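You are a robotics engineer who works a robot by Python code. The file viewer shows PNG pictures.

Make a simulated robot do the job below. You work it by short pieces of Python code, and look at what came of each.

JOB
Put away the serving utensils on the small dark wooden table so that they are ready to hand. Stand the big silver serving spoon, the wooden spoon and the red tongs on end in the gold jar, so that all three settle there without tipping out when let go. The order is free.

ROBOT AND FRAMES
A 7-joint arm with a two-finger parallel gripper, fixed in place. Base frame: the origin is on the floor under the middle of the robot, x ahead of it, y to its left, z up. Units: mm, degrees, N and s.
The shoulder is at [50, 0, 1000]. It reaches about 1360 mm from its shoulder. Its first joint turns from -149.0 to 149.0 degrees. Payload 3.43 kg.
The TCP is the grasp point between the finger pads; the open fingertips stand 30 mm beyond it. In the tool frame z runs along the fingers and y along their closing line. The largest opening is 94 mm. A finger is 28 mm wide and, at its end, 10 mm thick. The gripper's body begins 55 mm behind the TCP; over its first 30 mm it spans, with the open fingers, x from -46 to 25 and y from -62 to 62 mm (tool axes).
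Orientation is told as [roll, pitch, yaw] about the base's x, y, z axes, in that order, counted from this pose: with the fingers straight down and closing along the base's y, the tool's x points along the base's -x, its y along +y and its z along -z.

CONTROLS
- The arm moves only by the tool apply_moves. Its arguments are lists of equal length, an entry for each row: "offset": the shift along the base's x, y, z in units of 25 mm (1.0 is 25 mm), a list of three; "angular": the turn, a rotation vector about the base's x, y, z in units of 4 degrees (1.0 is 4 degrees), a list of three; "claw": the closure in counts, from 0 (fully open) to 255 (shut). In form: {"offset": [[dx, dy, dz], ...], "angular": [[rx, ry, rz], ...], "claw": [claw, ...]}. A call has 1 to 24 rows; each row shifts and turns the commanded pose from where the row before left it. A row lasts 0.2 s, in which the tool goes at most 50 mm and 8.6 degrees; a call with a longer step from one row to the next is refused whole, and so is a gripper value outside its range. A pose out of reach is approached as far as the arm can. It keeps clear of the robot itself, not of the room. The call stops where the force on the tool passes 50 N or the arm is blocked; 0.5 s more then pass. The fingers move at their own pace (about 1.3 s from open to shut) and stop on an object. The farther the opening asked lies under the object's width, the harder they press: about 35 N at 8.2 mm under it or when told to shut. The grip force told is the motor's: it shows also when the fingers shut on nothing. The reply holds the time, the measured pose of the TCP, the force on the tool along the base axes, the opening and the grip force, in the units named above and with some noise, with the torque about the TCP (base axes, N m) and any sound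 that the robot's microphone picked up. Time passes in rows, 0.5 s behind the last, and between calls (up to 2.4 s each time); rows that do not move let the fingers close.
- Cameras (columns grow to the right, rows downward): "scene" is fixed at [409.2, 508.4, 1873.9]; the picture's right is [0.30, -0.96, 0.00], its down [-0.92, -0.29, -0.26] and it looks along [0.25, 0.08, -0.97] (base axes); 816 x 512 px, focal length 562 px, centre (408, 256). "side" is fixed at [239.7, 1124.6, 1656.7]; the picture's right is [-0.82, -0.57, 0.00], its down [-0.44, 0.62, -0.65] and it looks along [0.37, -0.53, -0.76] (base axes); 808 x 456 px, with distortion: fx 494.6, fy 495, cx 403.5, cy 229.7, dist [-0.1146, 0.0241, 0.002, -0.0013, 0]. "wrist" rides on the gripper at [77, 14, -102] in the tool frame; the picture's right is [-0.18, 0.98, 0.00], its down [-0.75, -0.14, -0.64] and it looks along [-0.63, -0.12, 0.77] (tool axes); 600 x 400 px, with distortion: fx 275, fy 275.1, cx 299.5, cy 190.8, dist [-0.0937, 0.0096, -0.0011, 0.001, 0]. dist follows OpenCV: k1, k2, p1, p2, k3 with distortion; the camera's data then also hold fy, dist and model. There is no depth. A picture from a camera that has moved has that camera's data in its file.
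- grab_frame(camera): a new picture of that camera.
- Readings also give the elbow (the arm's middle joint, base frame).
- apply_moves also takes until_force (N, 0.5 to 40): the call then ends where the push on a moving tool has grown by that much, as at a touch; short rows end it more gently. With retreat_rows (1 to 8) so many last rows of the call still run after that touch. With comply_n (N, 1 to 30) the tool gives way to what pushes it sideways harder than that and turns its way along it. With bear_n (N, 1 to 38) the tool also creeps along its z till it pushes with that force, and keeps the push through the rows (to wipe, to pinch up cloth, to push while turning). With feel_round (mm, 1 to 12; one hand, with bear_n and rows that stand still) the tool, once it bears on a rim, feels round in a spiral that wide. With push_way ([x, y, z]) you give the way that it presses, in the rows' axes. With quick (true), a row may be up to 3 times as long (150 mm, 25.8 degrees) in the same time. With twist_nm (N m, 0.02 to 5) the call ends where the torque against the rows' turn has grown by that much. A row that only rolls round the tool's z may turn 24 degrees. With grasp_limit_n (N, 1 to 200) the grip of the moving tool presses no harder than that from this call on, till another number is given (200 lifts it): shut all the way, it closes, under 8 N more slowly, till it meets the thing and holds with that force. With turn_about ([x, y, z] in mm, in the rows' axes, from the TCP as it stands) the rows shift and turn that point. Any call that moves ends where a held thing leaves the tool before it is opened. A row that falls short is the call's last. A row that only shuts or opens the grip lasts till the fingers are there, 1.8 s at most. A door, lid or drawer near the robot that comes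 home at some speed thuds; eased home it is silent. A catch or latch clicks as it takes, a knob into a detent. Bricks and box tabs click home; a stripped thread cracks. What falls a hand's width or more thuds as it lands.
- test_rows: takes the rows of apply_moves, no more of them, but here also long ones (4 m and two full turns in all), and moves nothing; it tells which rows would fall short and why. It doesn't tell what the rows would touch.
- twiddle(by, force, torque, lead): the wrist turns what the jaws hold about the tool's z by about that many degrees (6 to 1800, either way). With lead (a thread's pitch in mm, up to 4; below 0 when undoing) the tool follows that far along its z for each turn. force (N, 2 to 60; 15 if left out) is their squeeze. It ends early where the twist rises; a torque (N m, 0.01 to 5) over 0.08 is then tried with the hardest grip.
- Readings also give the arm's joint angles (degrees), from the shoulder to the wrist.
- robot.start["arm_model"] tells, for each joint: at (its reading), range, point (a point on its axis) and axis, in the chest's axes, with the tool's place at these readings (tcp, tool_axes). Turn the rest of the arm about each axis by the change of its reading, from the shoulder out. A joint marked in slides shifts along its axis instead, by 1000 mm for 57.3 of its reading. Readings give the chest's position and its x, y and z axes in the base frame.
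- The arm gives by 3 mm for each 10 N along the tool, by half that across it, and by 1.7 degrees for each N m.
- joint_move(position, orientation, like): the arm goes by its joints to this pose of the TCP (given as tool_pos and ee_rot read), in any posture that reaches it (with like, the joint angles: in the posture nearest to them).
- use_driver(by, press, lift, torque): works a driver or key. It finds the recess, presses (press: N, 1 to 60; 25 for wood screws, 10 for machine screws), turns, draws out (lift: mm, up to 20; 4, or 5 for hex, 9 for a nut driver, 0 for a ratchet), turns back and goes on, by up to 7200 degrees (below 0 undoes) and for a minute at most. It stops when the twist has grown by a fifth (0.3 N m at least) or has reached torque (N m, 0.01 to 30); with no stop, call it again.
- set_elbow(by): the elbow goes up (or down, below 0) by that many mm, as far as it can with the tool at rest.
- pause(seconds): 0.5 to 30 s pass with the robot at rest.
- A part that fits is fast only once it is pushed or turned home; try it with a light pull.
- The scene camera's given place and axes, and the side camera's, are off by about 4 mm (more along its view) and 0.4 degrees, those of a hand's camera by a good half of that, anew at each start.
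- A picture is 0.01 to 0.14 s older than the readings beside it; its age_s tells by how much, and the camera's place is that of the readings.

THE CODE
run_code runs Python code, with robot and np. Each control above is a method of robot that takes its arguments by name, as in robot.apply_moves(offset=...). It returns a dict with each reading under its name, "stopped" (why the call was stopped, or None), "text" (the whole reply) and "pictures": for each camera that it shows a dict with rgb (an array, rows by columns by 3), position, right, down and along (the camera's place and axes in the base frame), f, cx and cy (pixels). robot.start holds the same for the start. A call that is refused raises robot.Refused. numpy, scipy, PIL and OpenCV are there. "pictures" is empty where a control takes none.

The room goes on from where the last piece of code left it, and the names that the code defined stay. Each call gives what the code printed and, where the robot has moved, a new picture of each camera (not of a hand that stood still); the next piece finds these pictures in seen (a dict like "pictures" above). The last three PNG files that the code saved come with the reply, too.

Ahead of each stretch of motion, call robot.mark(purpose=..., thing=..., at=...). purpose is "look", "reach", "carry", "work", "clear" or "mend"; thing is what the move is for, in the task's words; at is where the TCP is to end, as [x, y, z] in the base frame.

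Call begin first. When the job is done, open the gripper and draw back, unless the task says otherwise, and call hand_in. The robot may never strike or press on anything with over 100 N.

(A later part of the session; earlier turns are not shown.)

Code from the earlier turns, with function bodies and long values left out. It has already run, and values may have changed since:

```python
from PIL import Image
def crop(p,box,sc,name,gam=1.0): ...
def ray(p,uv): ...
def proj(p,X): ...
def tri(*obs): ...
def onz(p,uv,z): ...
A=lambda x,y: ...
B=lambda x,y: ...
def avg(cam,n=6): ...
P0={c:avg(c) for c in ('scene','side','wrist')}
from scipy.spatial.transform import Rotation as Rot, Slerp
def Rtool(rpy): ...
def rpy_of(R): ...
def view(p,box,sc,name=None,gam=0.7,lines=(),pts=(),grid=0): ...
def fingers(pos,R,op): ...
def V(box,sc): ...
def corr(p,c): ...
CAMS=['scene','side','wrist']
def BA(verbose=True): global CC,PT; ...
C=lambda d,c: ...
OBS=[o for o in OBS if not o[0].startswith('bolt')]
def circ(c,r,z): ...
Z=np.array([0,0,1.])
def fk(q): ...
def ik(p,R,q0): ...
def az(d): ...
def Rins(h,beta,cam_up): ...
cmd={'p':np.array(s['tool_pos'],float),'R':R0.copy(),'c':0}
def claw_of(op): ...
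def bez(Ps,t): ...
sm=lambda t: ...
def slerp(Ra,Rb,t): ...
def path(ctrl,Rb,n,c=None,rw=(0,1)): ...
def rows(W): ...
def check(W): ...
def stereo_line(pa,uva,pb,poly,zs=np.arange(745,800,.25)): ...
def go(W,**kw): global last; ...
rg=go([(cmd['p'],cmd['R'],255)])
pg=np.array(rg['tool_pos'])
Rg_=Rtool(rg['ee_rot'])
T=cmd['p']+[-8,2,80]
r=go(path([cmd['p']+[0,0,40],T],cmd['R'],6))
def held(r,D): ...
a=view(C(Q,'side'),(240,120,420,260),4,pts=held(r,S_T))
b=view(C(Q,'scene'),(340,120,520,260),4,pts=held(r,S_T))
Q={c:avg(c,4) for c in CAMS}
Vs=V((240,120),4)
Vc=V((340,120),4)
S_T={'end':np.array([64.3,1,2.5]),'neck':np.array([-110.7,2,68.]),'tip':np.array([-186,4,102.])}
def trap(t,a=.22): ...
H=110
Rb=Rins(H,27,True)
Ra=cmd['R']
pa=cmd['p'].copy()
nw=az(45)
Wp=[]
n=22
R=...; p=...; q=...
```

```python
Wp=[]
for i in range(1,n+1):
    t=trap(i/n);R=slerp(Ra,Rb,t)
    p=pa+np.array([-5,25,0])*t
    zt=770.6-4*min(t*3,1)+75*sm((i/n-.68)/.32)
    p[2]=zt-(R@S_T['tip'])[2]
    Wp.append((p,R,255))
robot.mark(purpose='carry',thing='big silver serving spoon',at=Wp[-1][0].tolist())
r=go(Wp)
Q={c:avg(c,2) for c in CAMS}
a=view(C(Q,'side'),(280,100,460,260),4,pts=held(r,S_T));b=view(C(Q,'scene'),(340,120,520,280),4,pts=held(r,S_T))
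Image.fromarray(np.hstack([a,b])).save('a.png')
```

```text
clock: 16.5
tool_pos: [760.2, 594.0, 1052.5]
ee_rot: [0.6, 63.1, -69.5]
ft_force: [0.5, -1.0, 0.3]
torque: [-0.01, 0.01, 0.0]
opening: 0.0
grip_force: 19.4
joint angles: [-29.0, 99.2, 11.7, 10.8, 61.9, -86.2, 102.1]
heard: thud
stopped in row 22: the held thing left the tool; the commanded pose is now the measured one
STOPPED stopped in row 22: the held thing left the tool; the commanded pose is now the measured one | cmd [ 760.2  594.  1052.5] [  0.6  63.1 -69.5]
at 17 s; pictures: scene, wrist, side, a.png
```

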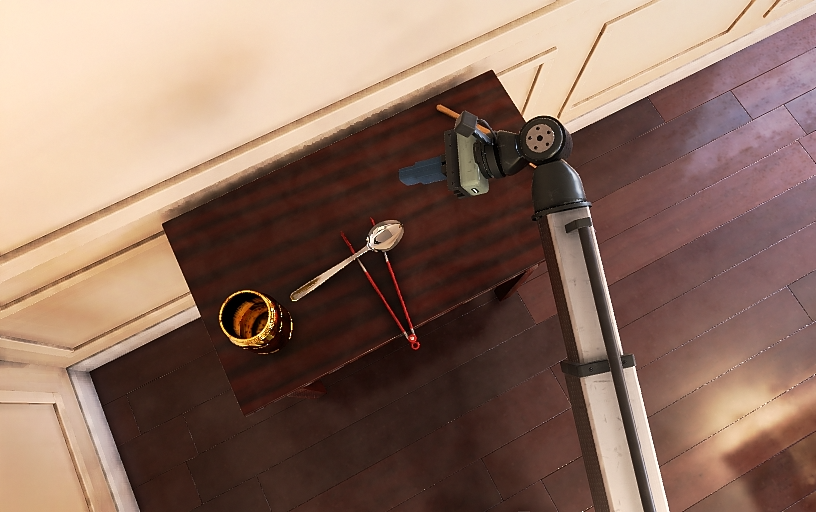

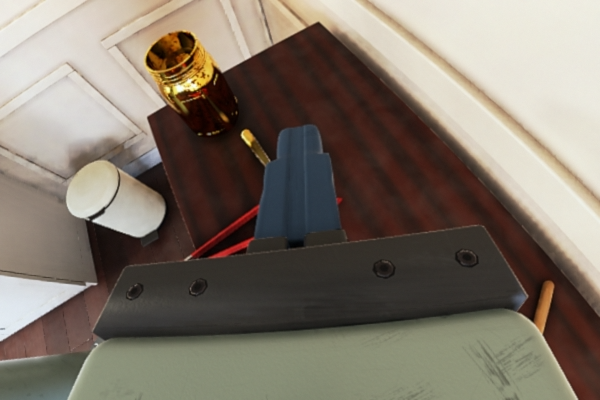

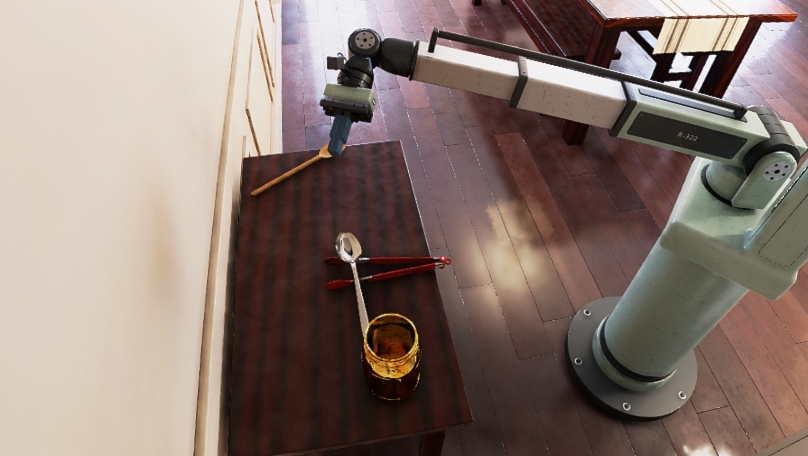

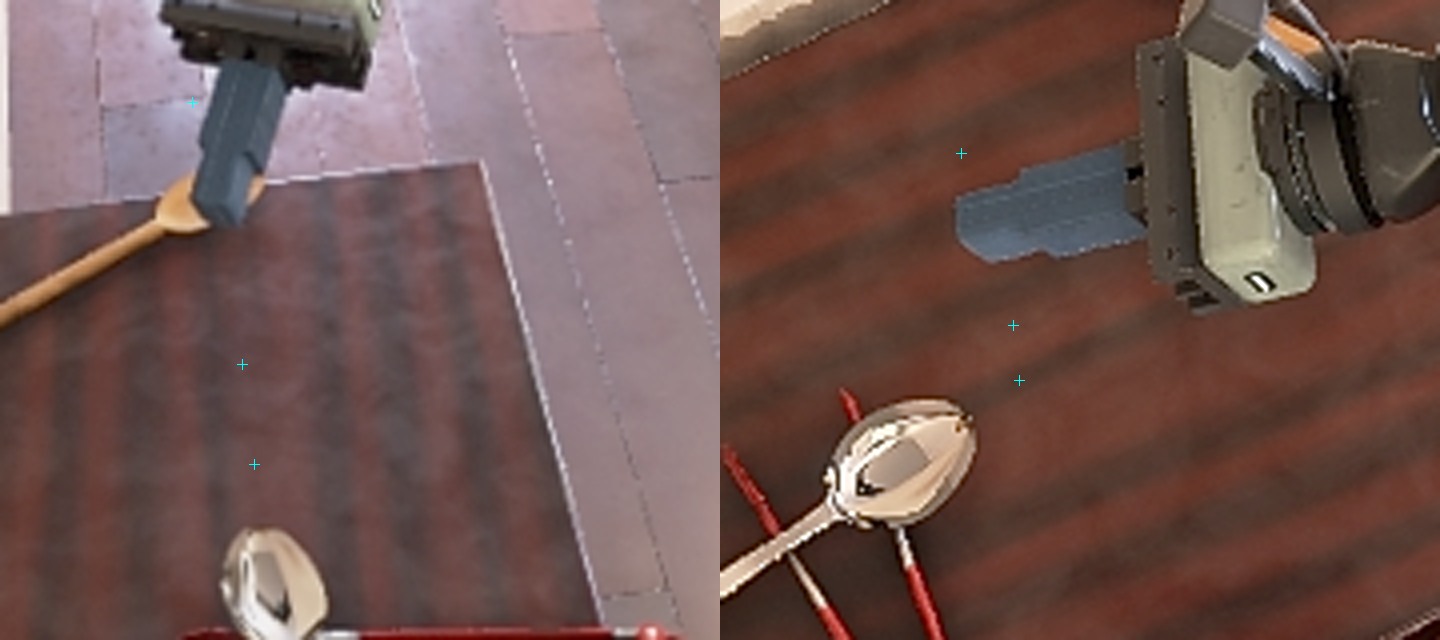

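```python
P3={c:avg(c,5) for c in CAMS};r3=r
pp=[PT[k] for k in PT if k[0] in 'tcw']
J=PT['jar'].copy();L=[circ(J,45,J[2]),circ(J,51,775)]
view(C(P3,'scene'),(210,200,430,360),6,'a.png',pts=pp,lines=L)
view(C(P3,'side'),(300,220,460,410),6,'b.png',pts=pp,lines=L)
view(C(P3,'wrist'),(120,10,380,270),5,'c.png',pts=pp,lines=L);
```

```text
at 17 s; pictures: a.png, b.png, c.png
```

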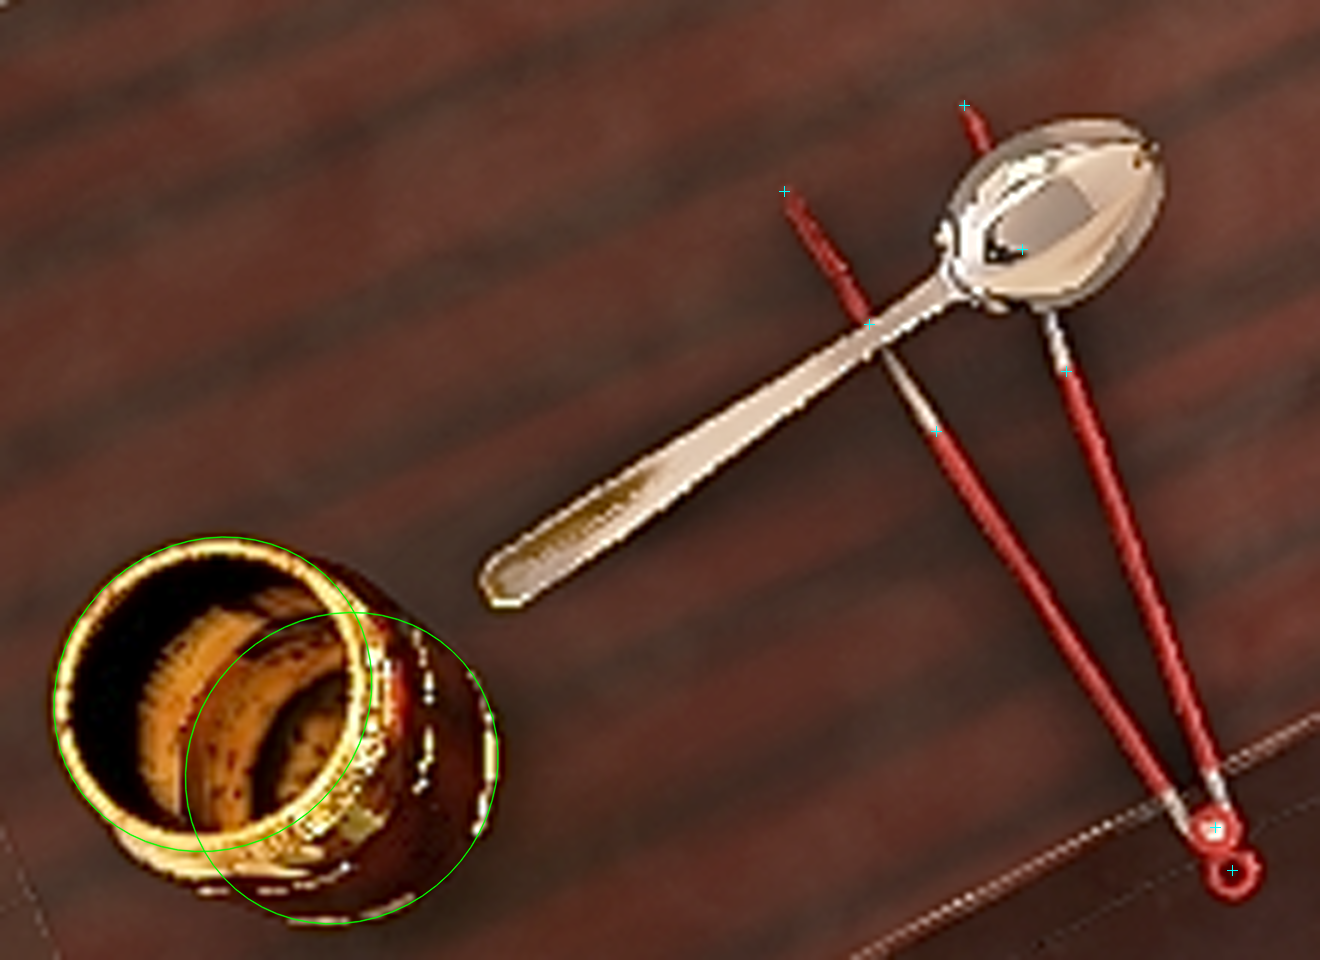

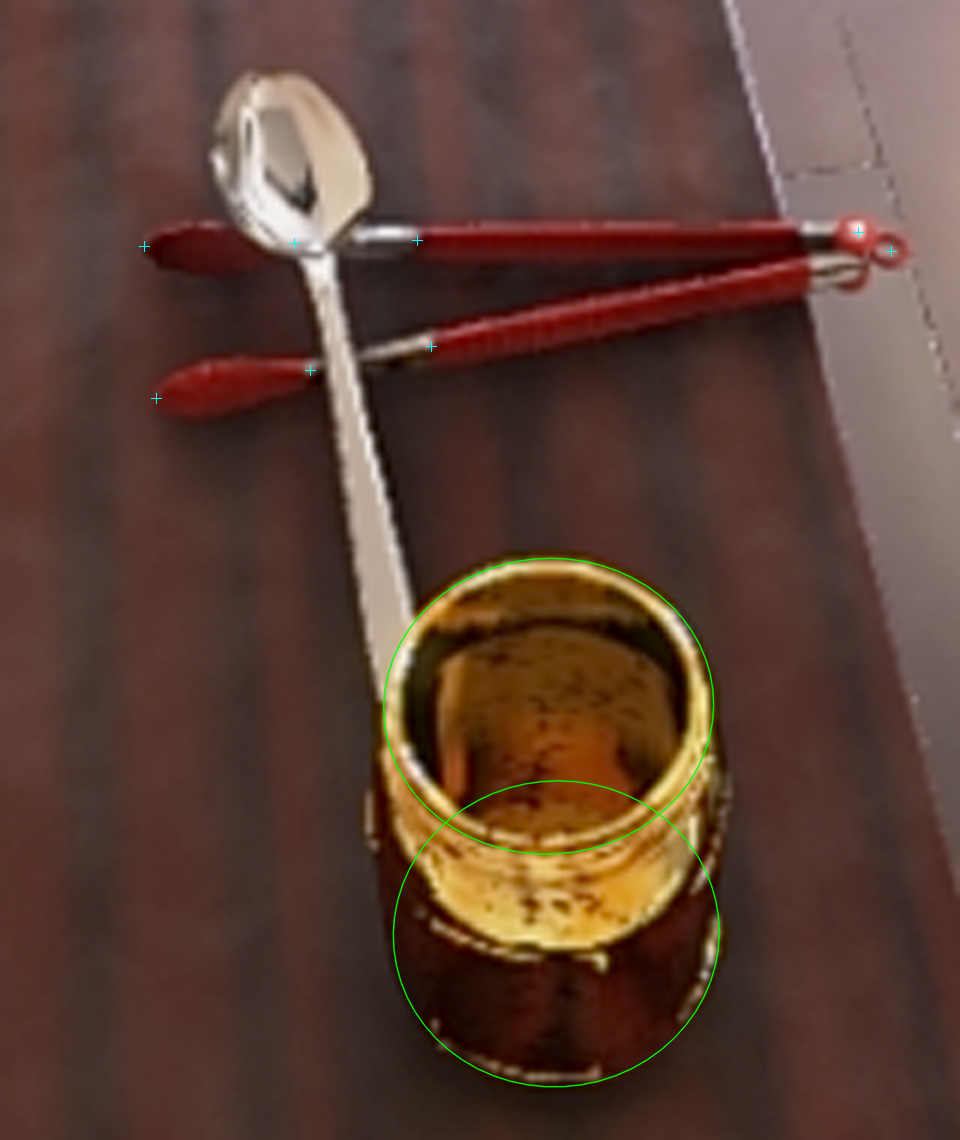

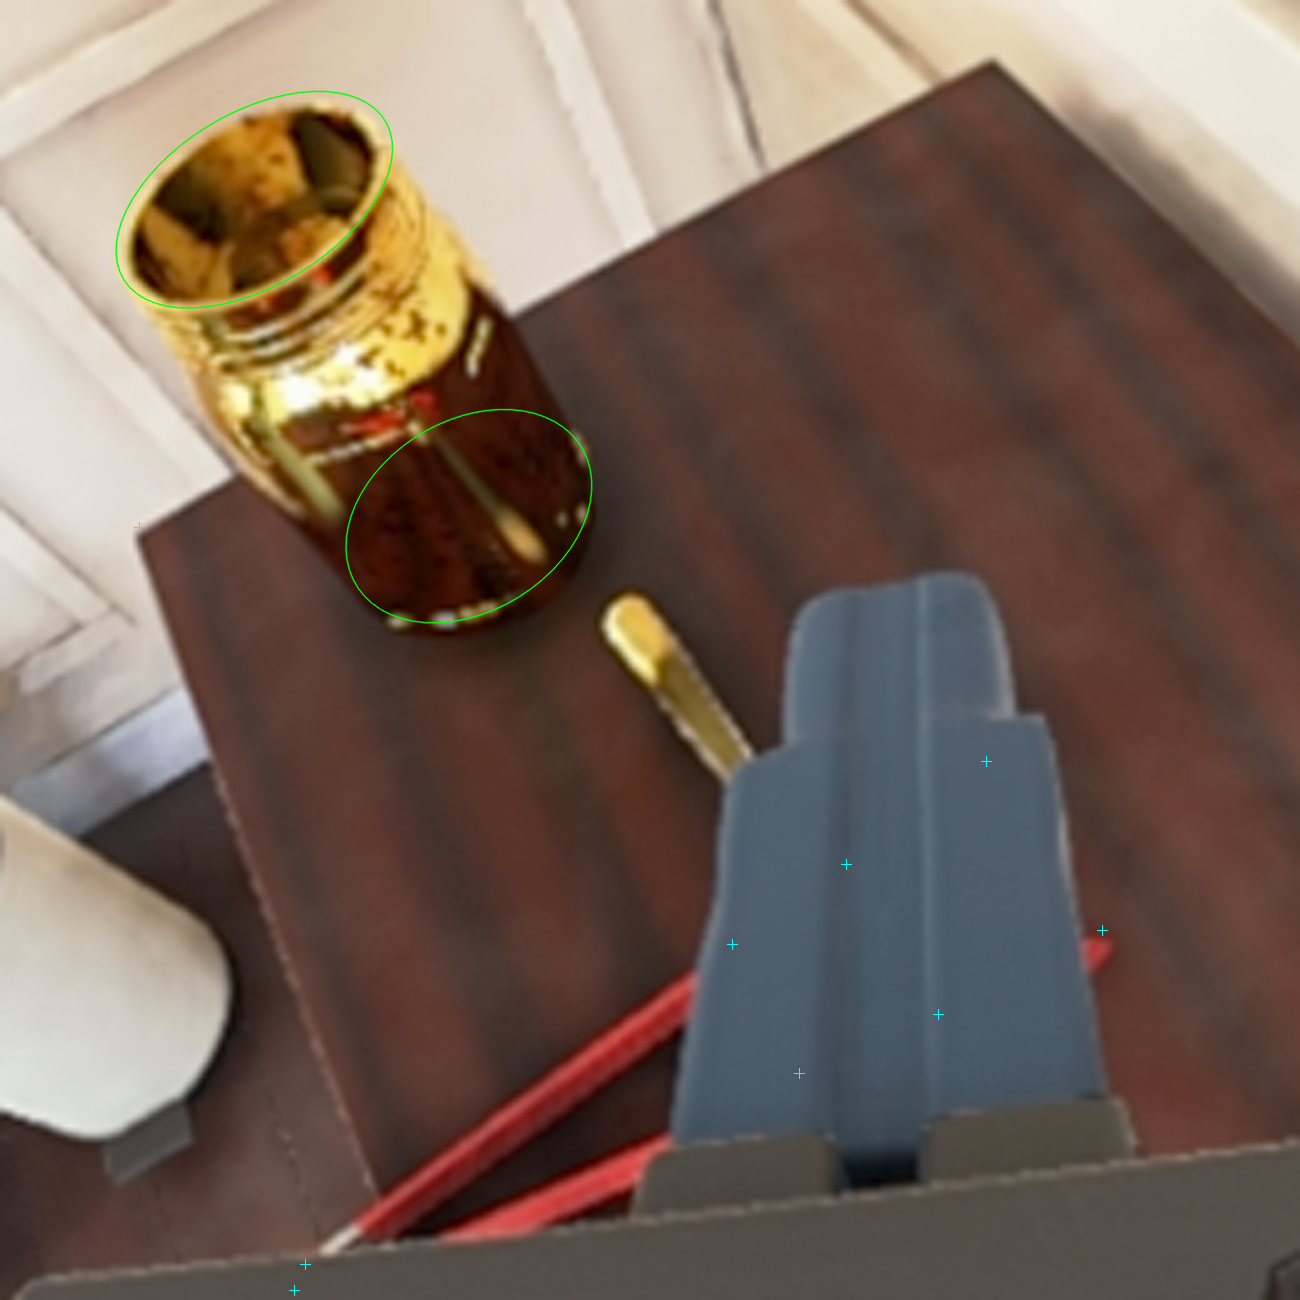

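```python
Wv=V((120,10),5);Vc=V((210,200),6);Vs=V((300,220),6)
OBS+=[('c_near_room','wrist',P3['wrist'],Wv(137,537),1.2),('jar','wrist',P3['wrist'],Wv(254,205),1.2),
      ('c_near_wall','wrist',P3['wrist'],Wv(993,60),1.2),('c_near_wall','scene',P0['scene'],A(37,523),.7)]
BA();J=PT['jar'].copy()
sc,sd,wr=C(P3,'scene'),C(P3,'side'),C(P3,'wrist')
S2={}
for k,o in {'tip':[(sc,Vc(1152,143)),(sd,Vs(262,70))],'neck':[(sc,Vc(953,281)),(sd,Vs(316,256))],'end':[(sc,Vc(484,597)),(wr,Wv(620,594))],
  'b1':[(sc,Vc(1008,147)),(sd,Vs(216,175))],'b2':[(sc,Vc(1102,283)),(sd,Vs(367,158))]}.items():
    X,e=tri(*o);print(k,X,e);S2[k]=X
print('end on z',onz(sc,Vc(484,597),763))
S2['end']=onz(sc,Vc(484,597),763)
us=S2['tip']-S2['end'];print(np.linalg.norm(us));us[2]=0;us/=np.linalg.norm(us);ns=np.cross(Z,us);print('az',np.degrees(np.arctan2(us[1],us[0])))
poly=[Vs(*u) for u in [(316,256),(322,290),(340,380),(362,490),(387,600),(402,680)]]
for uv in [(930,296),(880,331),(800,386),(720,438),(640,491),(580,531)]:
    d,X=stereo_line(sc,Vc(*uv),sd,poly,np.arange(750,830,.5));print(round(d,1),round((X-S2['end'])@us),round((X-S2['end'])@ns,1),X)
for k in ('jar','t_Lm1','t_Lm2','t_tipL','t_Rm1'): print(k,round((PT[k]-S2['end'])@us),round((PT[k]-S2['end'])@ns),PT[k][2].round())
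```

```text
res t_tipR scene [-1.1  0.1]
  res t_tipL scene [-0.8 -0. ]
  res c_near_room wrist [-0.1  2.6]
  res t_tipL wrist [-3.2 -0.3]
  known side [-0.5  0.2]
  known scene [ 1.5 -0.4]
  known wrist [-0.9  1.3]
  known wrist [ 0.2 -0.3]
  known side [-0.   0.6]
  known scene [1.4 0.2]
scene [4.94, -1.06, -0.52, 0.2, -0.09, -0.09]
side [1.08, 1.4, 3.11, -0.1, 0.21, -0.13]
wrist [-1.42, -1.46, 1.42, 0.01, -0.05, -0.1]
c_far_room [866.1 239.4 760.3]
c_far_wall [1173.2  545.4  760.3]
c_near_room [307.8 800.1 759.8]
c_near_wall [ 613.3 1106.6  760.2]
jar [475.6 816.  923.8]
s_end [732.  513.  762.8]
s_neck [844.6 661.6 780.8]
s_tip [898.5 724.3 777.3]
t_Lm1 [667.3 698.8 780.9]
t_Lm2 [639.  665.5 780.4]
t_Rm1 [708.  657.7 779.5]
t_Rm2 [671.8 630.6 779.9]
t_hinge [540.3 537.2 783.5]
t_ring [530.4 528.1 769.4]
t_tipL [702.4 740.7 784.2]
t_tipR [750.  692.3 782.9]
w_end [1040.7  636.2  772.8]
w_neck [994.  429.  773.1]
w_tip [979.4 345.2 769.6]
tip [746.1 623.2 817.8] [0.9, 0.9]
neck [683.4 672.2 806.8] [0.0, 0.0]
end [544.  795.8 763. ] [1.6, 1.6]
b1 [731.3 668.5 813.8] [0.4, 0.4]
b2 [697.9 625.4 803.8] [0.3, 0.3]
end on z [543.3 794.3 763. ]
270.95925855823873
az -40.151594980863734
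0.0 177 -2.6 [676.9 678.2 804.5]
0.0 157 -2.1 [662.1 691.3 798. ]
0.0 126 -1.4 [638.4 712.2 788.5]
0.0 94 -0.6 [614.9 733.1 782. ]
0.0 63 -0.4 [590.9 753.7 776.5]
0.0 39 0.5 [573.1 769.8 769.5]
jar -66 -27 924.0
t_Lm1 156 7 781.0
t_Lm2 156 -37 780.0
t_tipL 156 62 784.0
t_Rm1 214 2 780.0
at 17 s; pictures: none, as the robot has not moved
```

```python
def Rgrasp(u,alpha,roll=0.):
    # camera toward u, fingers tilted toward u by alpha; roll: fingertips toward Z x u
    a=np.radians(alpha);z=-Z*np.cos(a)+u*np.sin(a);x=u*np.cos(a)+Z*np.sin(a)
    R=np.stack([x,np.cross(z,x),z],1)
    return Rot.from_rotvec(x*np.radians(roll)).as_matrix()@R
def box(x,y,z,st=6):
    g=[np.linspace(a,b,max(2,int(abs(b-a)/st)+1)) for a,b in (x,y,z)]
    return np.stack(np.meshgrid(*g),-1).reshape(-1,3)
def handpts(op):
    h=op/2
    return {'fing':np.vstack([box((-14,14),(s_*h,s_*(h+11)),(10,30),3) for s_ in(1,-1)]+[box((-15,15),(s_*h,s_*(h+18)),(-55,10),3) for s_ in(1,-1)]),
     'body':np.vstack([box((-26,26),(-62,62),(-110,-55)),box((-48,-25),(-22,22),(-125,-55))]),
     'cam':box((70,107),(-3,31),(-132,-92)),'wrist':box((-40,40),(-40,40),(-240,-125))}
def jar_clear(X):
    rr=np.hypot(X[:,0]-J[0],X[:,1]-J[1]);z=X[:,2]
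    zz=np.linspace(760,J[2]-2,83);pr=np.interp(zz,[760,870,895,J[2]],[49,49,43,43])
    return float(np.sqrt((rr[:,None]-pr)**2+(z[:,None]-zz)**2).min()-2.5)
def clear(p,R,op): return {k:round(jar_clear(v@R.T+p)) for k,v in handpts(op).items()}
Rg=Rgrasp(us,15,7);print(Rg[:,2]@ns,rpy_of(Rg))
Hs=S2['end']+92*us-0.6*ns;Hs[2]=780.5
Tg=Hs-Rg@[0,0,18.]
print('TCP',Tg,'lowest finger',(handpts(34)['fing']@Rg.T+Tg)[:,2].min(),clear(Tg,Rg,34))
Tp=Tg+[0,0,55]+8*us
qa=np.array(r3['joint angles']);qb=ik(Tp,Rg,[-50,90,11,10,-15,-90,-90]);print(qb)
Rs=[fk(qa+(qb-qa)*t)[1] for t in np.linspace(0,1,101)]
print('rot len',sum(np.degrees(Rot.from_matrix(b@a.T).magnitude()) for a,b in zip(Rs[:-1],Rs[1:])))
rv=Rot.from_matrix(Rg@cmd['R'].T).as_rotvec();an=np.linalg.norm(rv);rvl=rv/an*(an-2*np.pi);print(np.degrees(rvl),np.degrees(np.linalg.norm(rvl)))
pa,Ra=cmd['p'].copy(),cmd['R'].copy()
pose=lambda t:(bez([pa,[720,630,1000],Tp+[0,0,90]+40*us,Tp],t),Rot.from_rotvec(rvl*t).as_matrix()@Ra)
q=qa
for t in np.linspace(0,1,13):
    p,R=pose(t);q=ik(p,R,q);print(p,q[4:],clear(p,R,34))
```

```text
0.12186934340514753 [ -7.   15.  139.8]
TCP [608.3 735.8 797.8] lowest finger 762.0757529343327 {'fing': 74, 'body': 29, 'cam': 143, 'wrist': 32}
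[-55.6  92.8  12.1  11.1 -15.6 -87.2 -85.1]
rot len 224.8076927342257
[ 42.2 -79.5 191.3] 211.4729800584952
[ 760.2  594.  1052.5] [ 62.  -86.2 102.1] {'fing': 301, 'body': 367, 'cam': 427, 'wrist': 440}
[ 749.5  603.8 1039.3] [ 63.8 -95.7  87.5] {'fing': 285, 'body': 361, 'cam': 410, 'wrist': 433}
[ 737.6  614.8 1025.7] [  62.9 -104.9   73.3] {'fing': 270, 'body': 353, 'cam': 390, 'wrist': 422}
[ 724.8  626.9 1011.8] [  59.3 -113.3   58.8] {'fing': 247, 'body': 331, 'cam': 368, 'wrist': 400}
[711.3 639.7 997.4] [  52.9 -120.3   43.2] {'fing': 221, 'body': 296, 'cam': 340, 'wrist': 369}
[697.5 652.9 982.4] [  43.9 -125.3   26. ] {'fing': 197, 'body': 260, 'cam': 313, 'wrist': 334}
[683.7 666.2 966.7] [  32.7 -127.7    7.5] {'fing': 174, 'body': 220, 'cam': 285, 'wrist': 293}
[670.  679.2 950.2] [  20.8 -127.   -11.4] {'fing': 153, 'body': 180, 'cam': 259, 'wrist': 248}
[656.8 691.8 932.9] [   9.5 -123.4  -29.3] {'fing': 135, 'body': 142, 'cam': 234, 'wrist': 202}
[644.4 703.5 914.6] [   0.1 -117.2  -45.4] {'fing': 121, 'body': 109, 'cam': 212, 'wrist': 158}
[633.  714.1 895.2] [  -7.2 -108.8  -59.8] {'fing': 106, 'body': 85, 'cam': 192, 'wrist': 117}
[622.9 723.2 874.6] [-12.4 -98.7 -72.8] {'fing': 92, 'body': 63, 'cam': 176, 'wrist': 83}
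[614.4 730.6 852.8] [-15.6 -87.2 -85.1] {'fing': 86, 'body': 46, 'cam': 164, 'wrist': 59}
at 17 s; pictures: none, as the robot has not moved
```

```python
def jointR(qa,qb,Ra,Rb):
    Ea=Ra@fk(qa)[1].T;Eb=Rb@fk(qb)[1].T
    def f(t):
        M=slerp(Ea,Eb,t)@fk(qa+(qb-qa)*t)[1]
        return Rot.from_matrix(M).as_matrix()
    return f
fR=jointR(qa,qb,Ra,Rg)
pose=lambda t:(bez([pa,[720,630,1000],Tp+[0,0,90]+40*us,Tp],t),fR(t))
print([min(clear(*pose(t),34).values()) for t in np.linspace(0,1,13)])
c=claw_of(34)
W1=[(*pose(.62*trap(i/20,.12)),c) for i in range(1,21)]
W2=[(*pose(.62+.38*trap(i/13,.18)),c) for i in range(1,14)]
check(W1)
robot.mark(purpose='mend',thing='big silver serving spoon',at=Tp.tolist())
r=go(W1)
if not r['stopped']:
    check(W2);r=go(W2)
P4={c:avg(c,4) for c in CAMS};r4=r
view(C(P4,'wrist'),(130,0,480,280),4,'a.png',pts=list(S2.values())+[Hs],lines=fingers(Tg,Rg,36));
```

```text
[301, 282, 264, 250, 223, 196, 173, 157, 136, 106, 86, 66, 46]
max step 10.597523508452253 7.994756284703936
every row is in reach
clock: 21.0
tool_pos: [663.5, 684.1, 942.6]
ee_rot: [11.5, -11.4, 58.7]
ft_force: [0.0, 0.4, -1.2]
torque: [0.0, 0.02, -0.01]
opening: 34.2
grip_force: 0.1
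joint angles: [-45.2, 98.6, 11.9, 11.1, 13.8, -90.2, -13.6]
STOPPED None | cmd [664.2 684.8 942.7] [ 11.6 -11.4  58.6]
max step 10.723386927324636 8.222935155252824
every row is in reach
clock: 24.0
tool_pos: [614.6, 731.6, 853.1]
ee_rot: [-7.0, 15.0, 139.9]
ft_force: [0.2, -0.6, -0.2]
torque: [-0.02, 0.0, -0.03]
opening: 34.2
grip_force: 0.0
joint angles: [-55.7, 92.9, 12.0, 11.2, -15.5, -87.3, -85.2]
STOPPED None | cmd [614.4 730.6 852.8] [ -7.   15.  139.8]
at 24 s; pictures: scene, wrist, side, a.png
```

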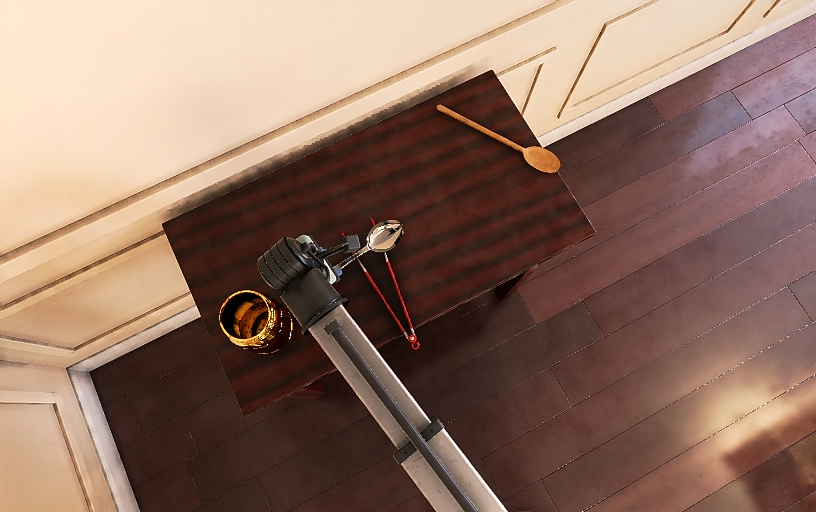

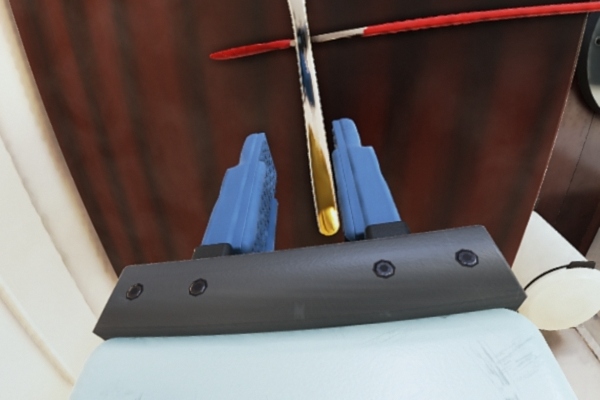

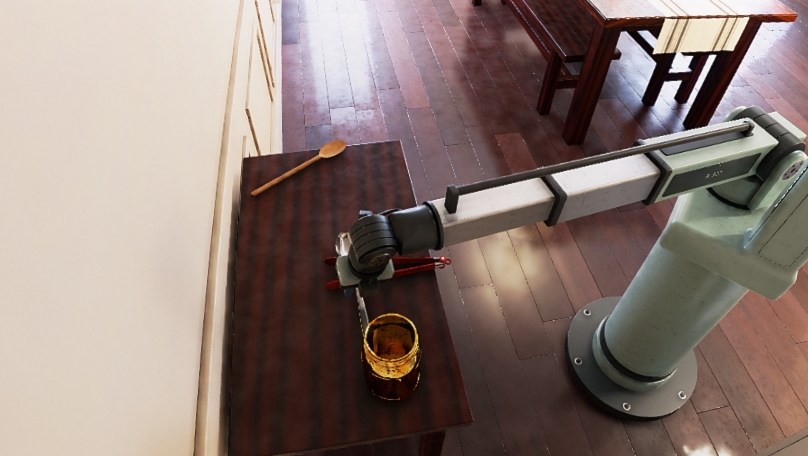

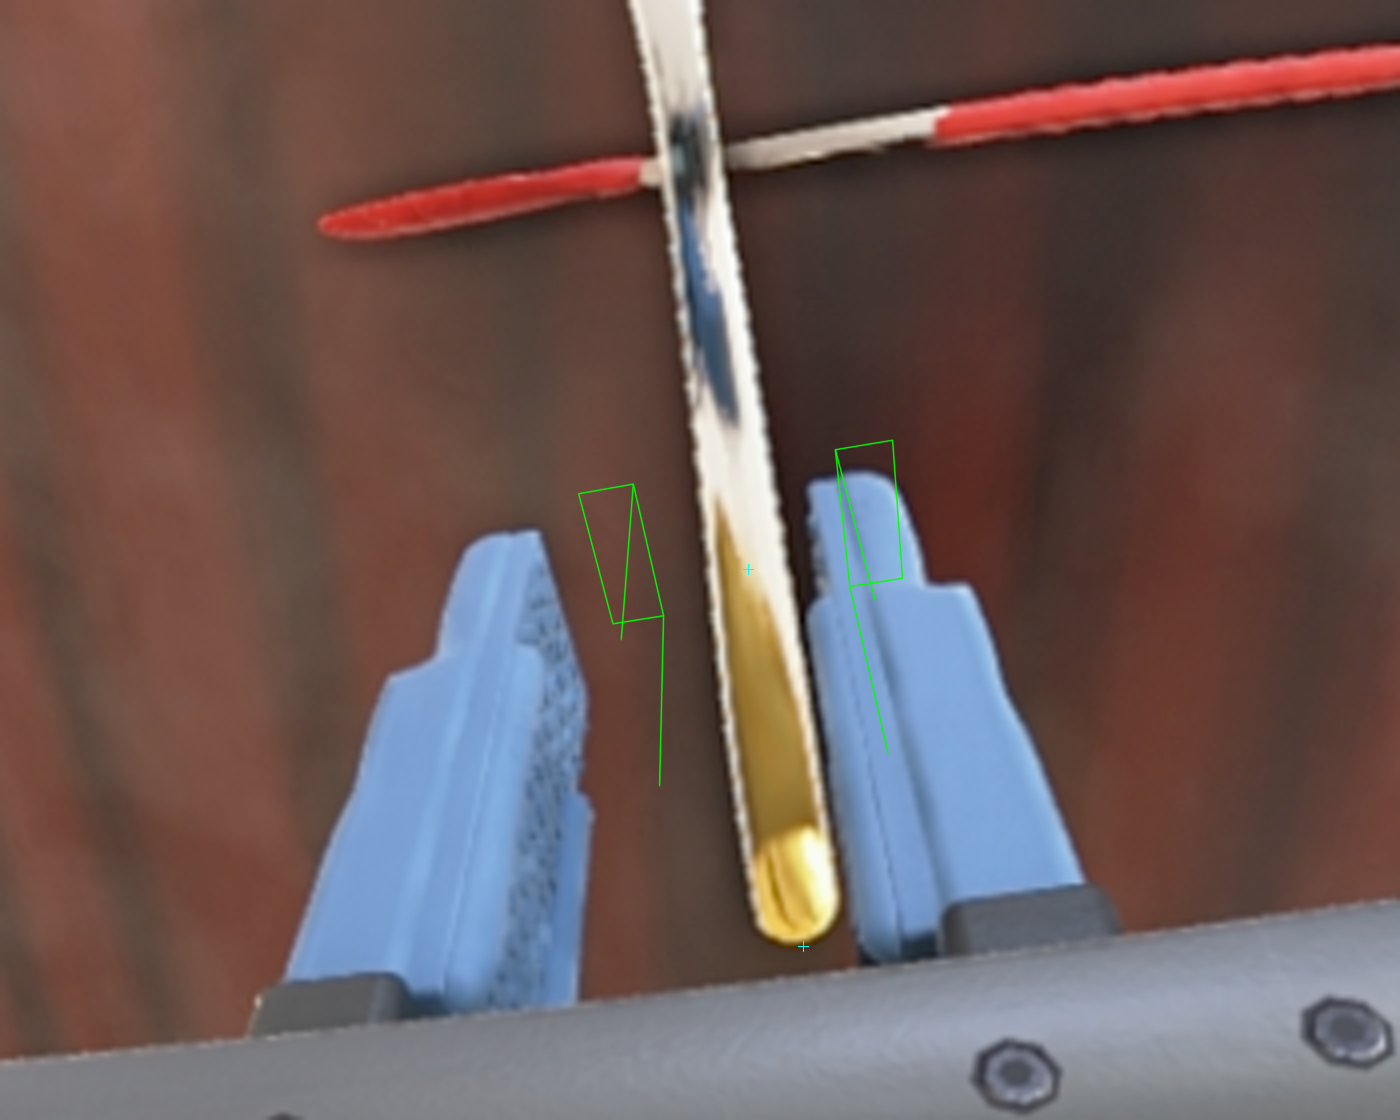

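```python
T=Tg+[0,0,-1.0]
robot.mark(purpose='mend',thing='big silver serving spoon',at=T.tolist())
Wp=path([T+[0,0,20],T],Rg,8)
Wp+=[(T,Rg,cmd['c']),(T,Rg,255)]
rg=go(Wp)
Q={c:avg(c,3) for c in CAMS}
view(C(Q,'wrist'),(130,0,480,280),4,'a.png',pts=[Hs]);
view(C(Q,'side'),(300,220,460,380),6,'b.png',pts=list(S2.values()));
```

```text
clock: 26.7
tool_pos: [608.4, 735.2, 797.7]
ee_rot: [-7.0, 15.0, 139.8]
ft_force: [-0.7, -0.4, -0.2]
mean force: [-0.23, 0.1, -0.09]
torque: [-0.02, 0.02, 0.02]
opening: 13.4
grip_force: 35.4
joint angles: [-56.2, 89.3, 12.0, 11.2, -15.6, -84.0, -83.6]
STOPPED None | cmd [608.3 735.8 796.8] [ -7.   15.  139.8]
at 27 s; pictures: scene, wrist, side, a.png, b.png
```

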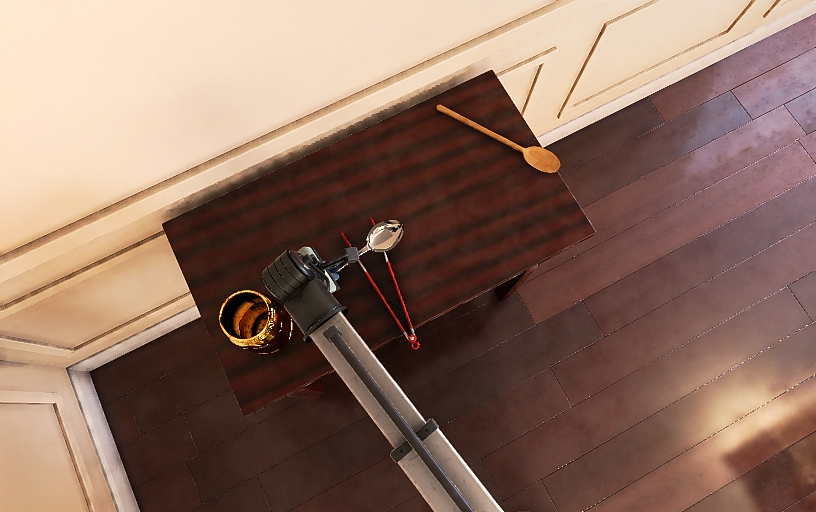

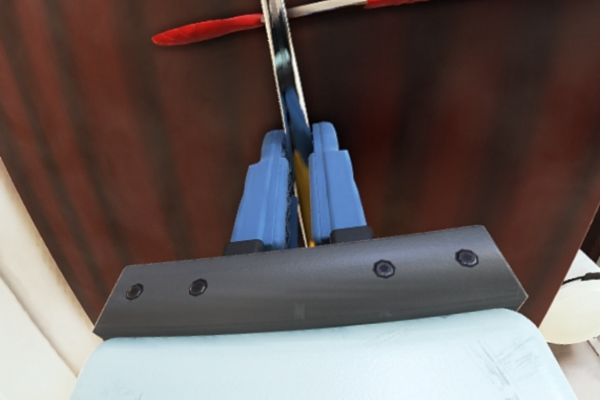

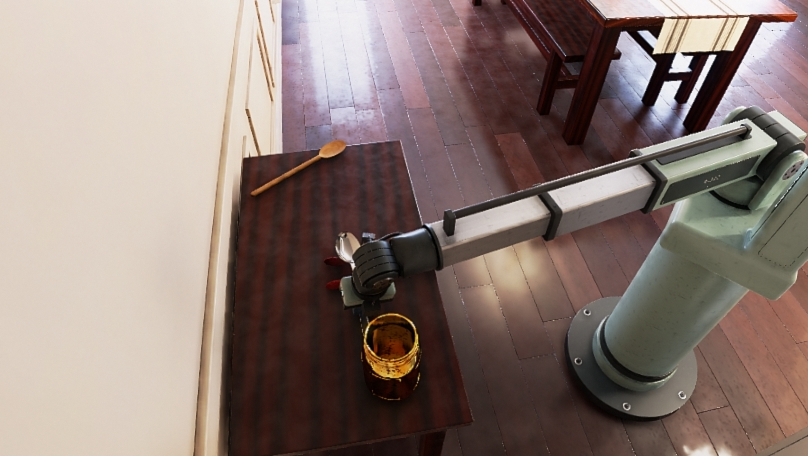

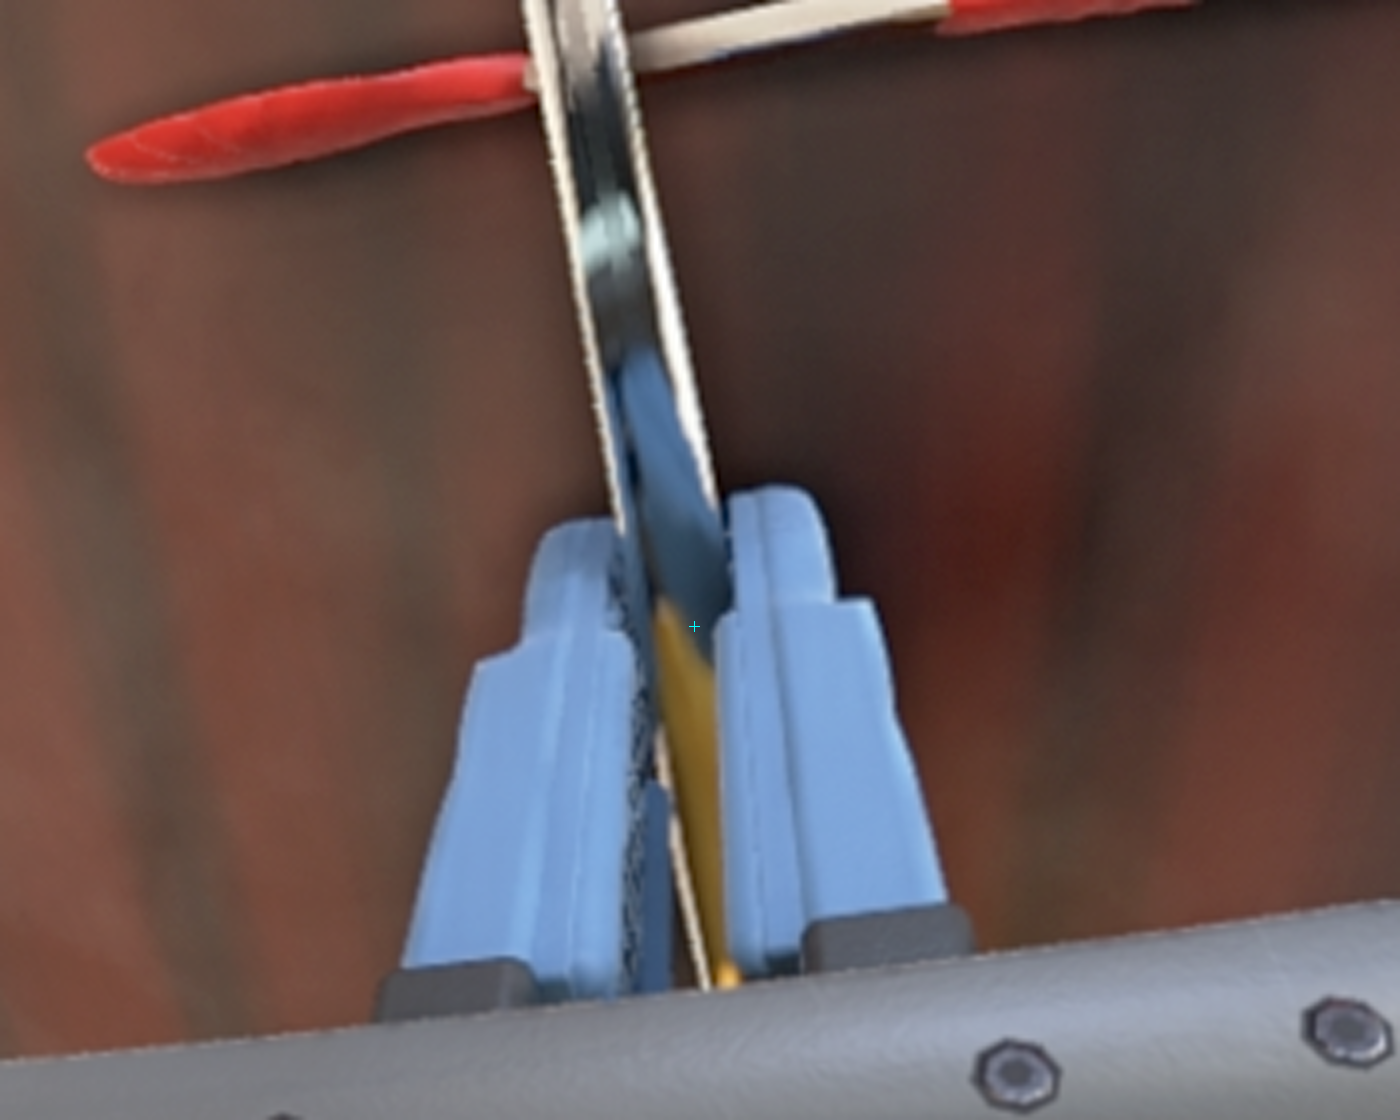

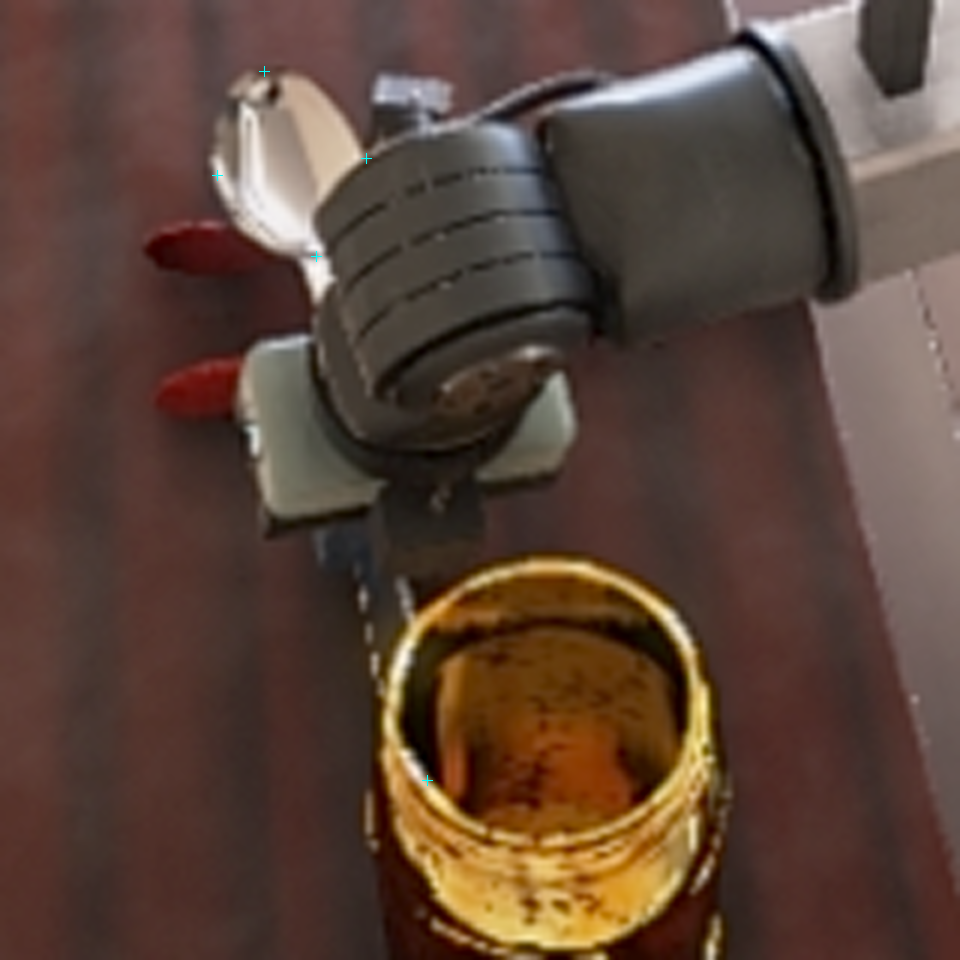

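```python
pg=np.array(rg['tool_pos']);Rg_=Rtool(rg['ee_rot'])
S_T={k:Rg_.T@(S2[k]-pg) for k in S2};print(S_T)
Pv=np.array([-12,0,17.]);Ra=cmd['R'].copy();P_0=cmd['p']+Ra@Pv
Rb=Rot.from_rotvec(ns*np.radians(32)).as_matrix()@Ra
Wp=[]
for i in range(1,11):
    t=sm(i/10);R=slerp(Ra,Rb,t)
    Wp.append((bez([P_0,P_0+55*Z,P_0+30*us+98*Z],t)-R@Pv,R,255))
print([min(clear(p,R,14).values()) for p,R,_ in Wp],[round(jar_clear((p+R@S_T['end'])[None])) for p,R,_ in Wp])
```

```text
{'tip': array([176.6,  -0.1,  26.8]), 'neck': array([96.9,  1.7, 16.4]), 'end': array([-93.9,  -1.8,  11.1]), 'b1': array([136.4, -25.7,  23.1]), 'b2': array([136.1,  29.6,  26.7])}
[31, 37, 48, 59, 72, 84, 96, 108, 116, 118] [19, 19, 19, 21, 25, 31, 38, 48, 56, 58]
at 27 s; pictures: none, as the robot has not moved
```

```python
robot.mark(purpose='carry',thing='big silver serving spoon',at=Wp[-1][0].tolist())
r=go(Wp)
Q={c:avg(c,3) for c in CAMS}
a=view(C(Q,'side'),(280,170,460,350),4,pts=held(r,S_T));b=view(C(Q,'scene'),(250,160,430,340),4,pts=held(r,S_T))
Image.fromarray(np.hstack([a,b])).save('a.png')
```

```text
clock: 29.1
tool_pos: [636.9, 711.3, 887.7]
ee_rot: [-7.0, -17.1, 139.8]
ft_force: [0.3, 0.1, -1.4]
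torque: [0.03, 0.04, 0.01]
opening: 13.4
grip_force: 35.0
joint angles: [-46.7, 95.0, 11.9, 11.2, 17.4, -88.6, -91.5]
STOPPED None | cmd [638.2 710.5 888. ] [ -7.  -17.  139.8]
at 29 s; pictures: scene, wrist, side, a.png
```

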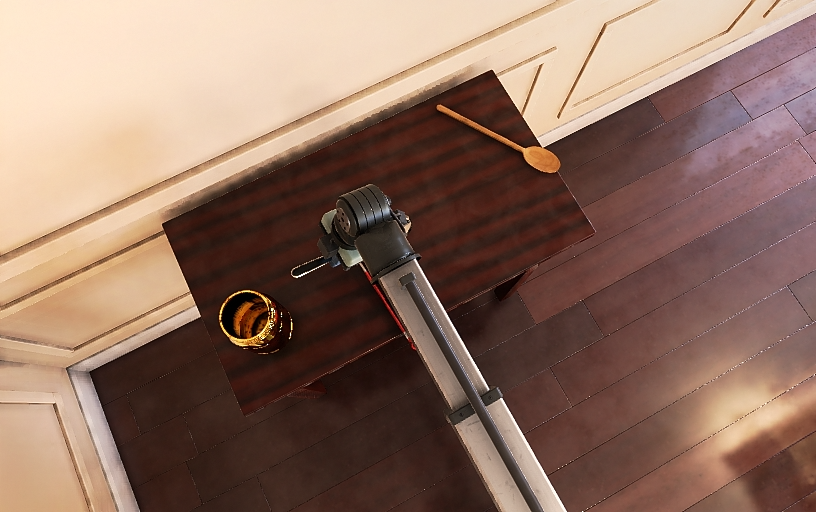

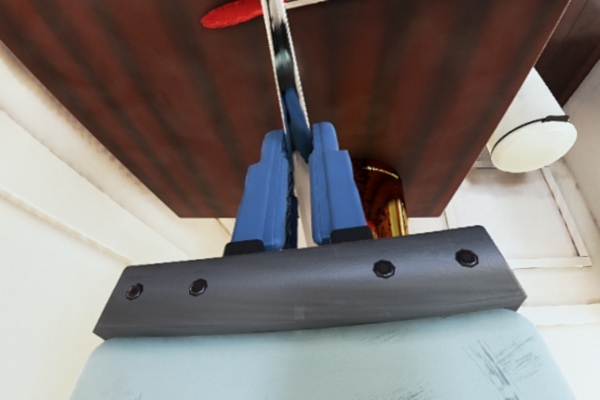

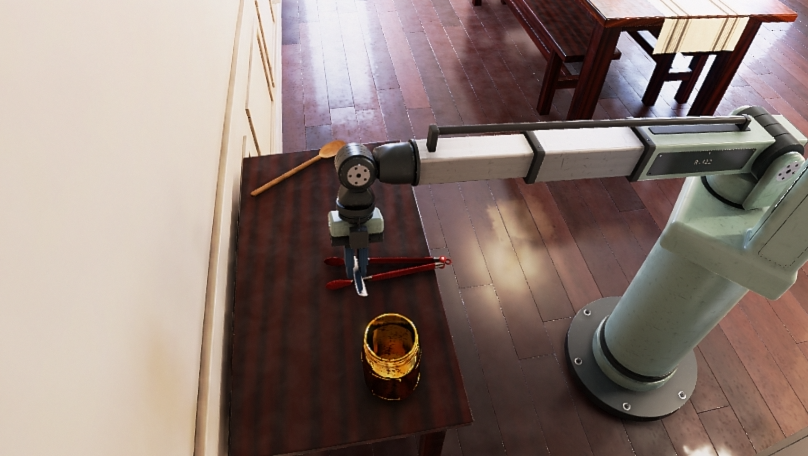

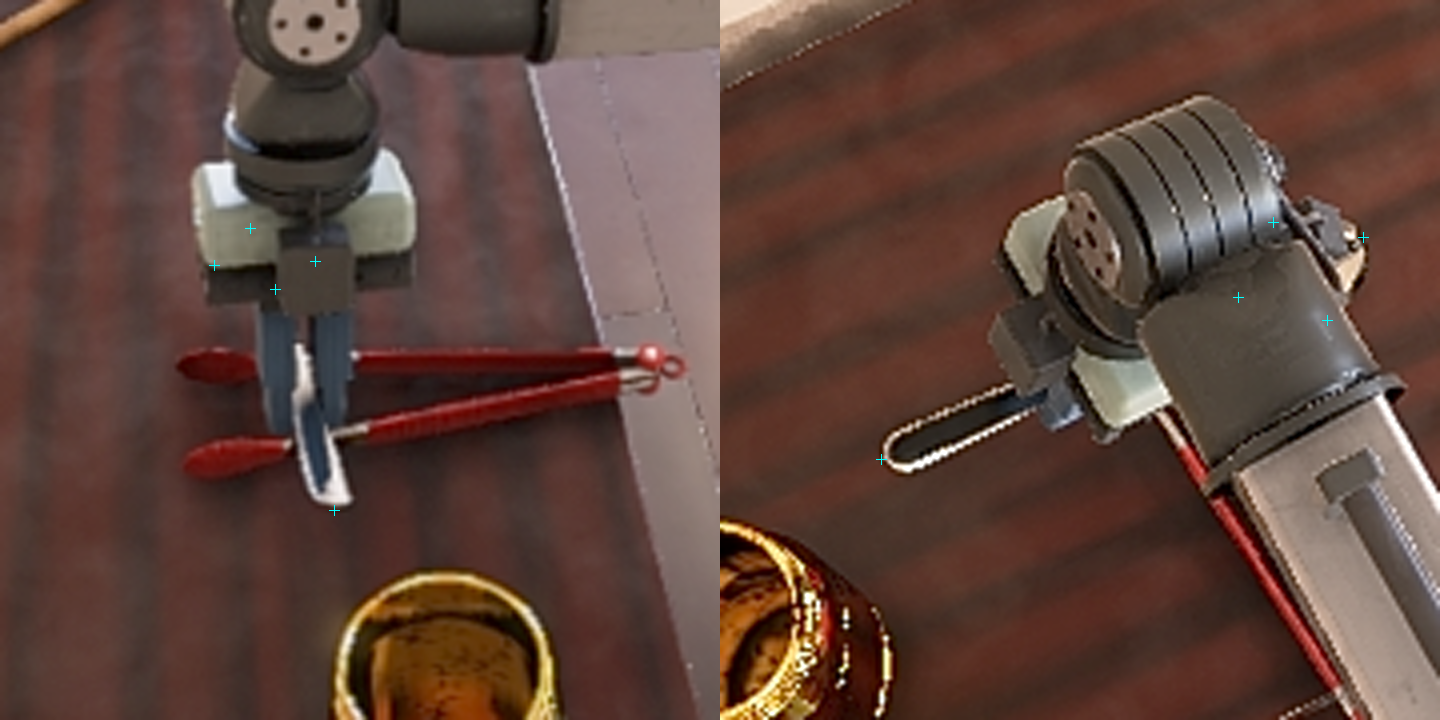

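```python
H=115;ea=az(H);eb=np.cross(Z,ea)
JP=lambda a,b,z:np.array([J[0],J[1],0])+a*ea+b*eb+z*Z
def jc(X): d=np.array(X)-[J[0],J[1],0];return np.stack([d@ea,d@eb,d@Z],-1)
def spoonpts(D,half=27,depth=15):
    e,n_,t=D['end'],D['neck'],D['tip'];ax=(t-n_);L=np.linalg.norm(ax);ax=ax/L
    y=np.array([0,1.,0]);y=y-ax*(y@ax);zz=np.cross(ax,y)
    X=[e+(n_-e)*k+y*w for k in np.linspace(0,1,30) for w in(-7,0,7)]
    for rr in(1,.7,.35):
        for th in np.linspace(0,2*np.pi,24): X.append((n_+t)/2+rr*(ax*L/2*np.cos(th)+y*half*np.sin(th))+zz*depth*(1-rr**2))
    return np.array(X)
SP=spoonpts(S_T)
Ra=cmd['R'].copy();Rb=Rins(H,9,False);T=JP(-3,0,940)-Rb@S_T['tip'];pa=cmd['p'].copy()
Wp=path([pa+[10,-10,130],T+[70,-55,35],T],Rb,18,rw=(0,.8))
for p,R,_ in Wp: X=SP@R.T+p;print(p,'tip',jc(p+R@S_T['tip']),round(jar_clear(X)),round(X[:,2].min()))
check(Wp)
```

```text
[638.5 710.3 891.5] tip [-308.6 -172.7  811.9] 57 810
[638.9 709.7 901.4] tip [-306.6 -170.2  815.1] 58 814
[638.7 709.4 916.9] tip [-302.1 -165.7  820.4] 64 820
[636.9 709.9 937.1] tip [-293.8 -158.9  828.2] 79 828
[632.9 711.7 961. ] tip [-280.7 -149.4  838.5] 102 838
[625.9 715.4 987.2] tip [-262.2 -137.3  851.2] 125 851
[ 615.8  721.  1014.3] tip [-238.2 -122.8  865.9] 139 866
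[ 602.8  728.7 1040.8] tip [-209.6 -106.5  881.9] 140 882
[ 587.3  738.1 1065.2] tip [-177.5  -89.1  898.1] 122 898
[ 570.1  748.8 1086.2] tip [-143.9  -71.5  913.4] 92 913
[ 552.2  760.4 1102.8] tip [-110.8  -54.7  926.6] 66 927
[ 534.7  772.1 1114.5] tip [-80.2 -39.5 936.6] 42 937
[ 518.3  783.3 1121.4] tip [-54.  -26.6 942.9] 24 943
[ 504.   793.5 1124.1] tip [-34.1 -16.5 945.5] 22 945
[ 492.3  802.1 1123.7] tip [-20.9  -9.3 945. ] 27 945
[ 483.6  808.7 1121.7] tip [-11.2  -4.2 943. ] 32 943
[ 478.2  812.9 1119.6] tip [ -5.1  -1.1 940.9] 35 941
[ 476.3  814.4 1118.7] tip [ -3.   0. 940.] 35 940
max step 30.526670905165304 6.89806381200945
every row is in reach
at 29 s; pictures: scene, wrist, side
```

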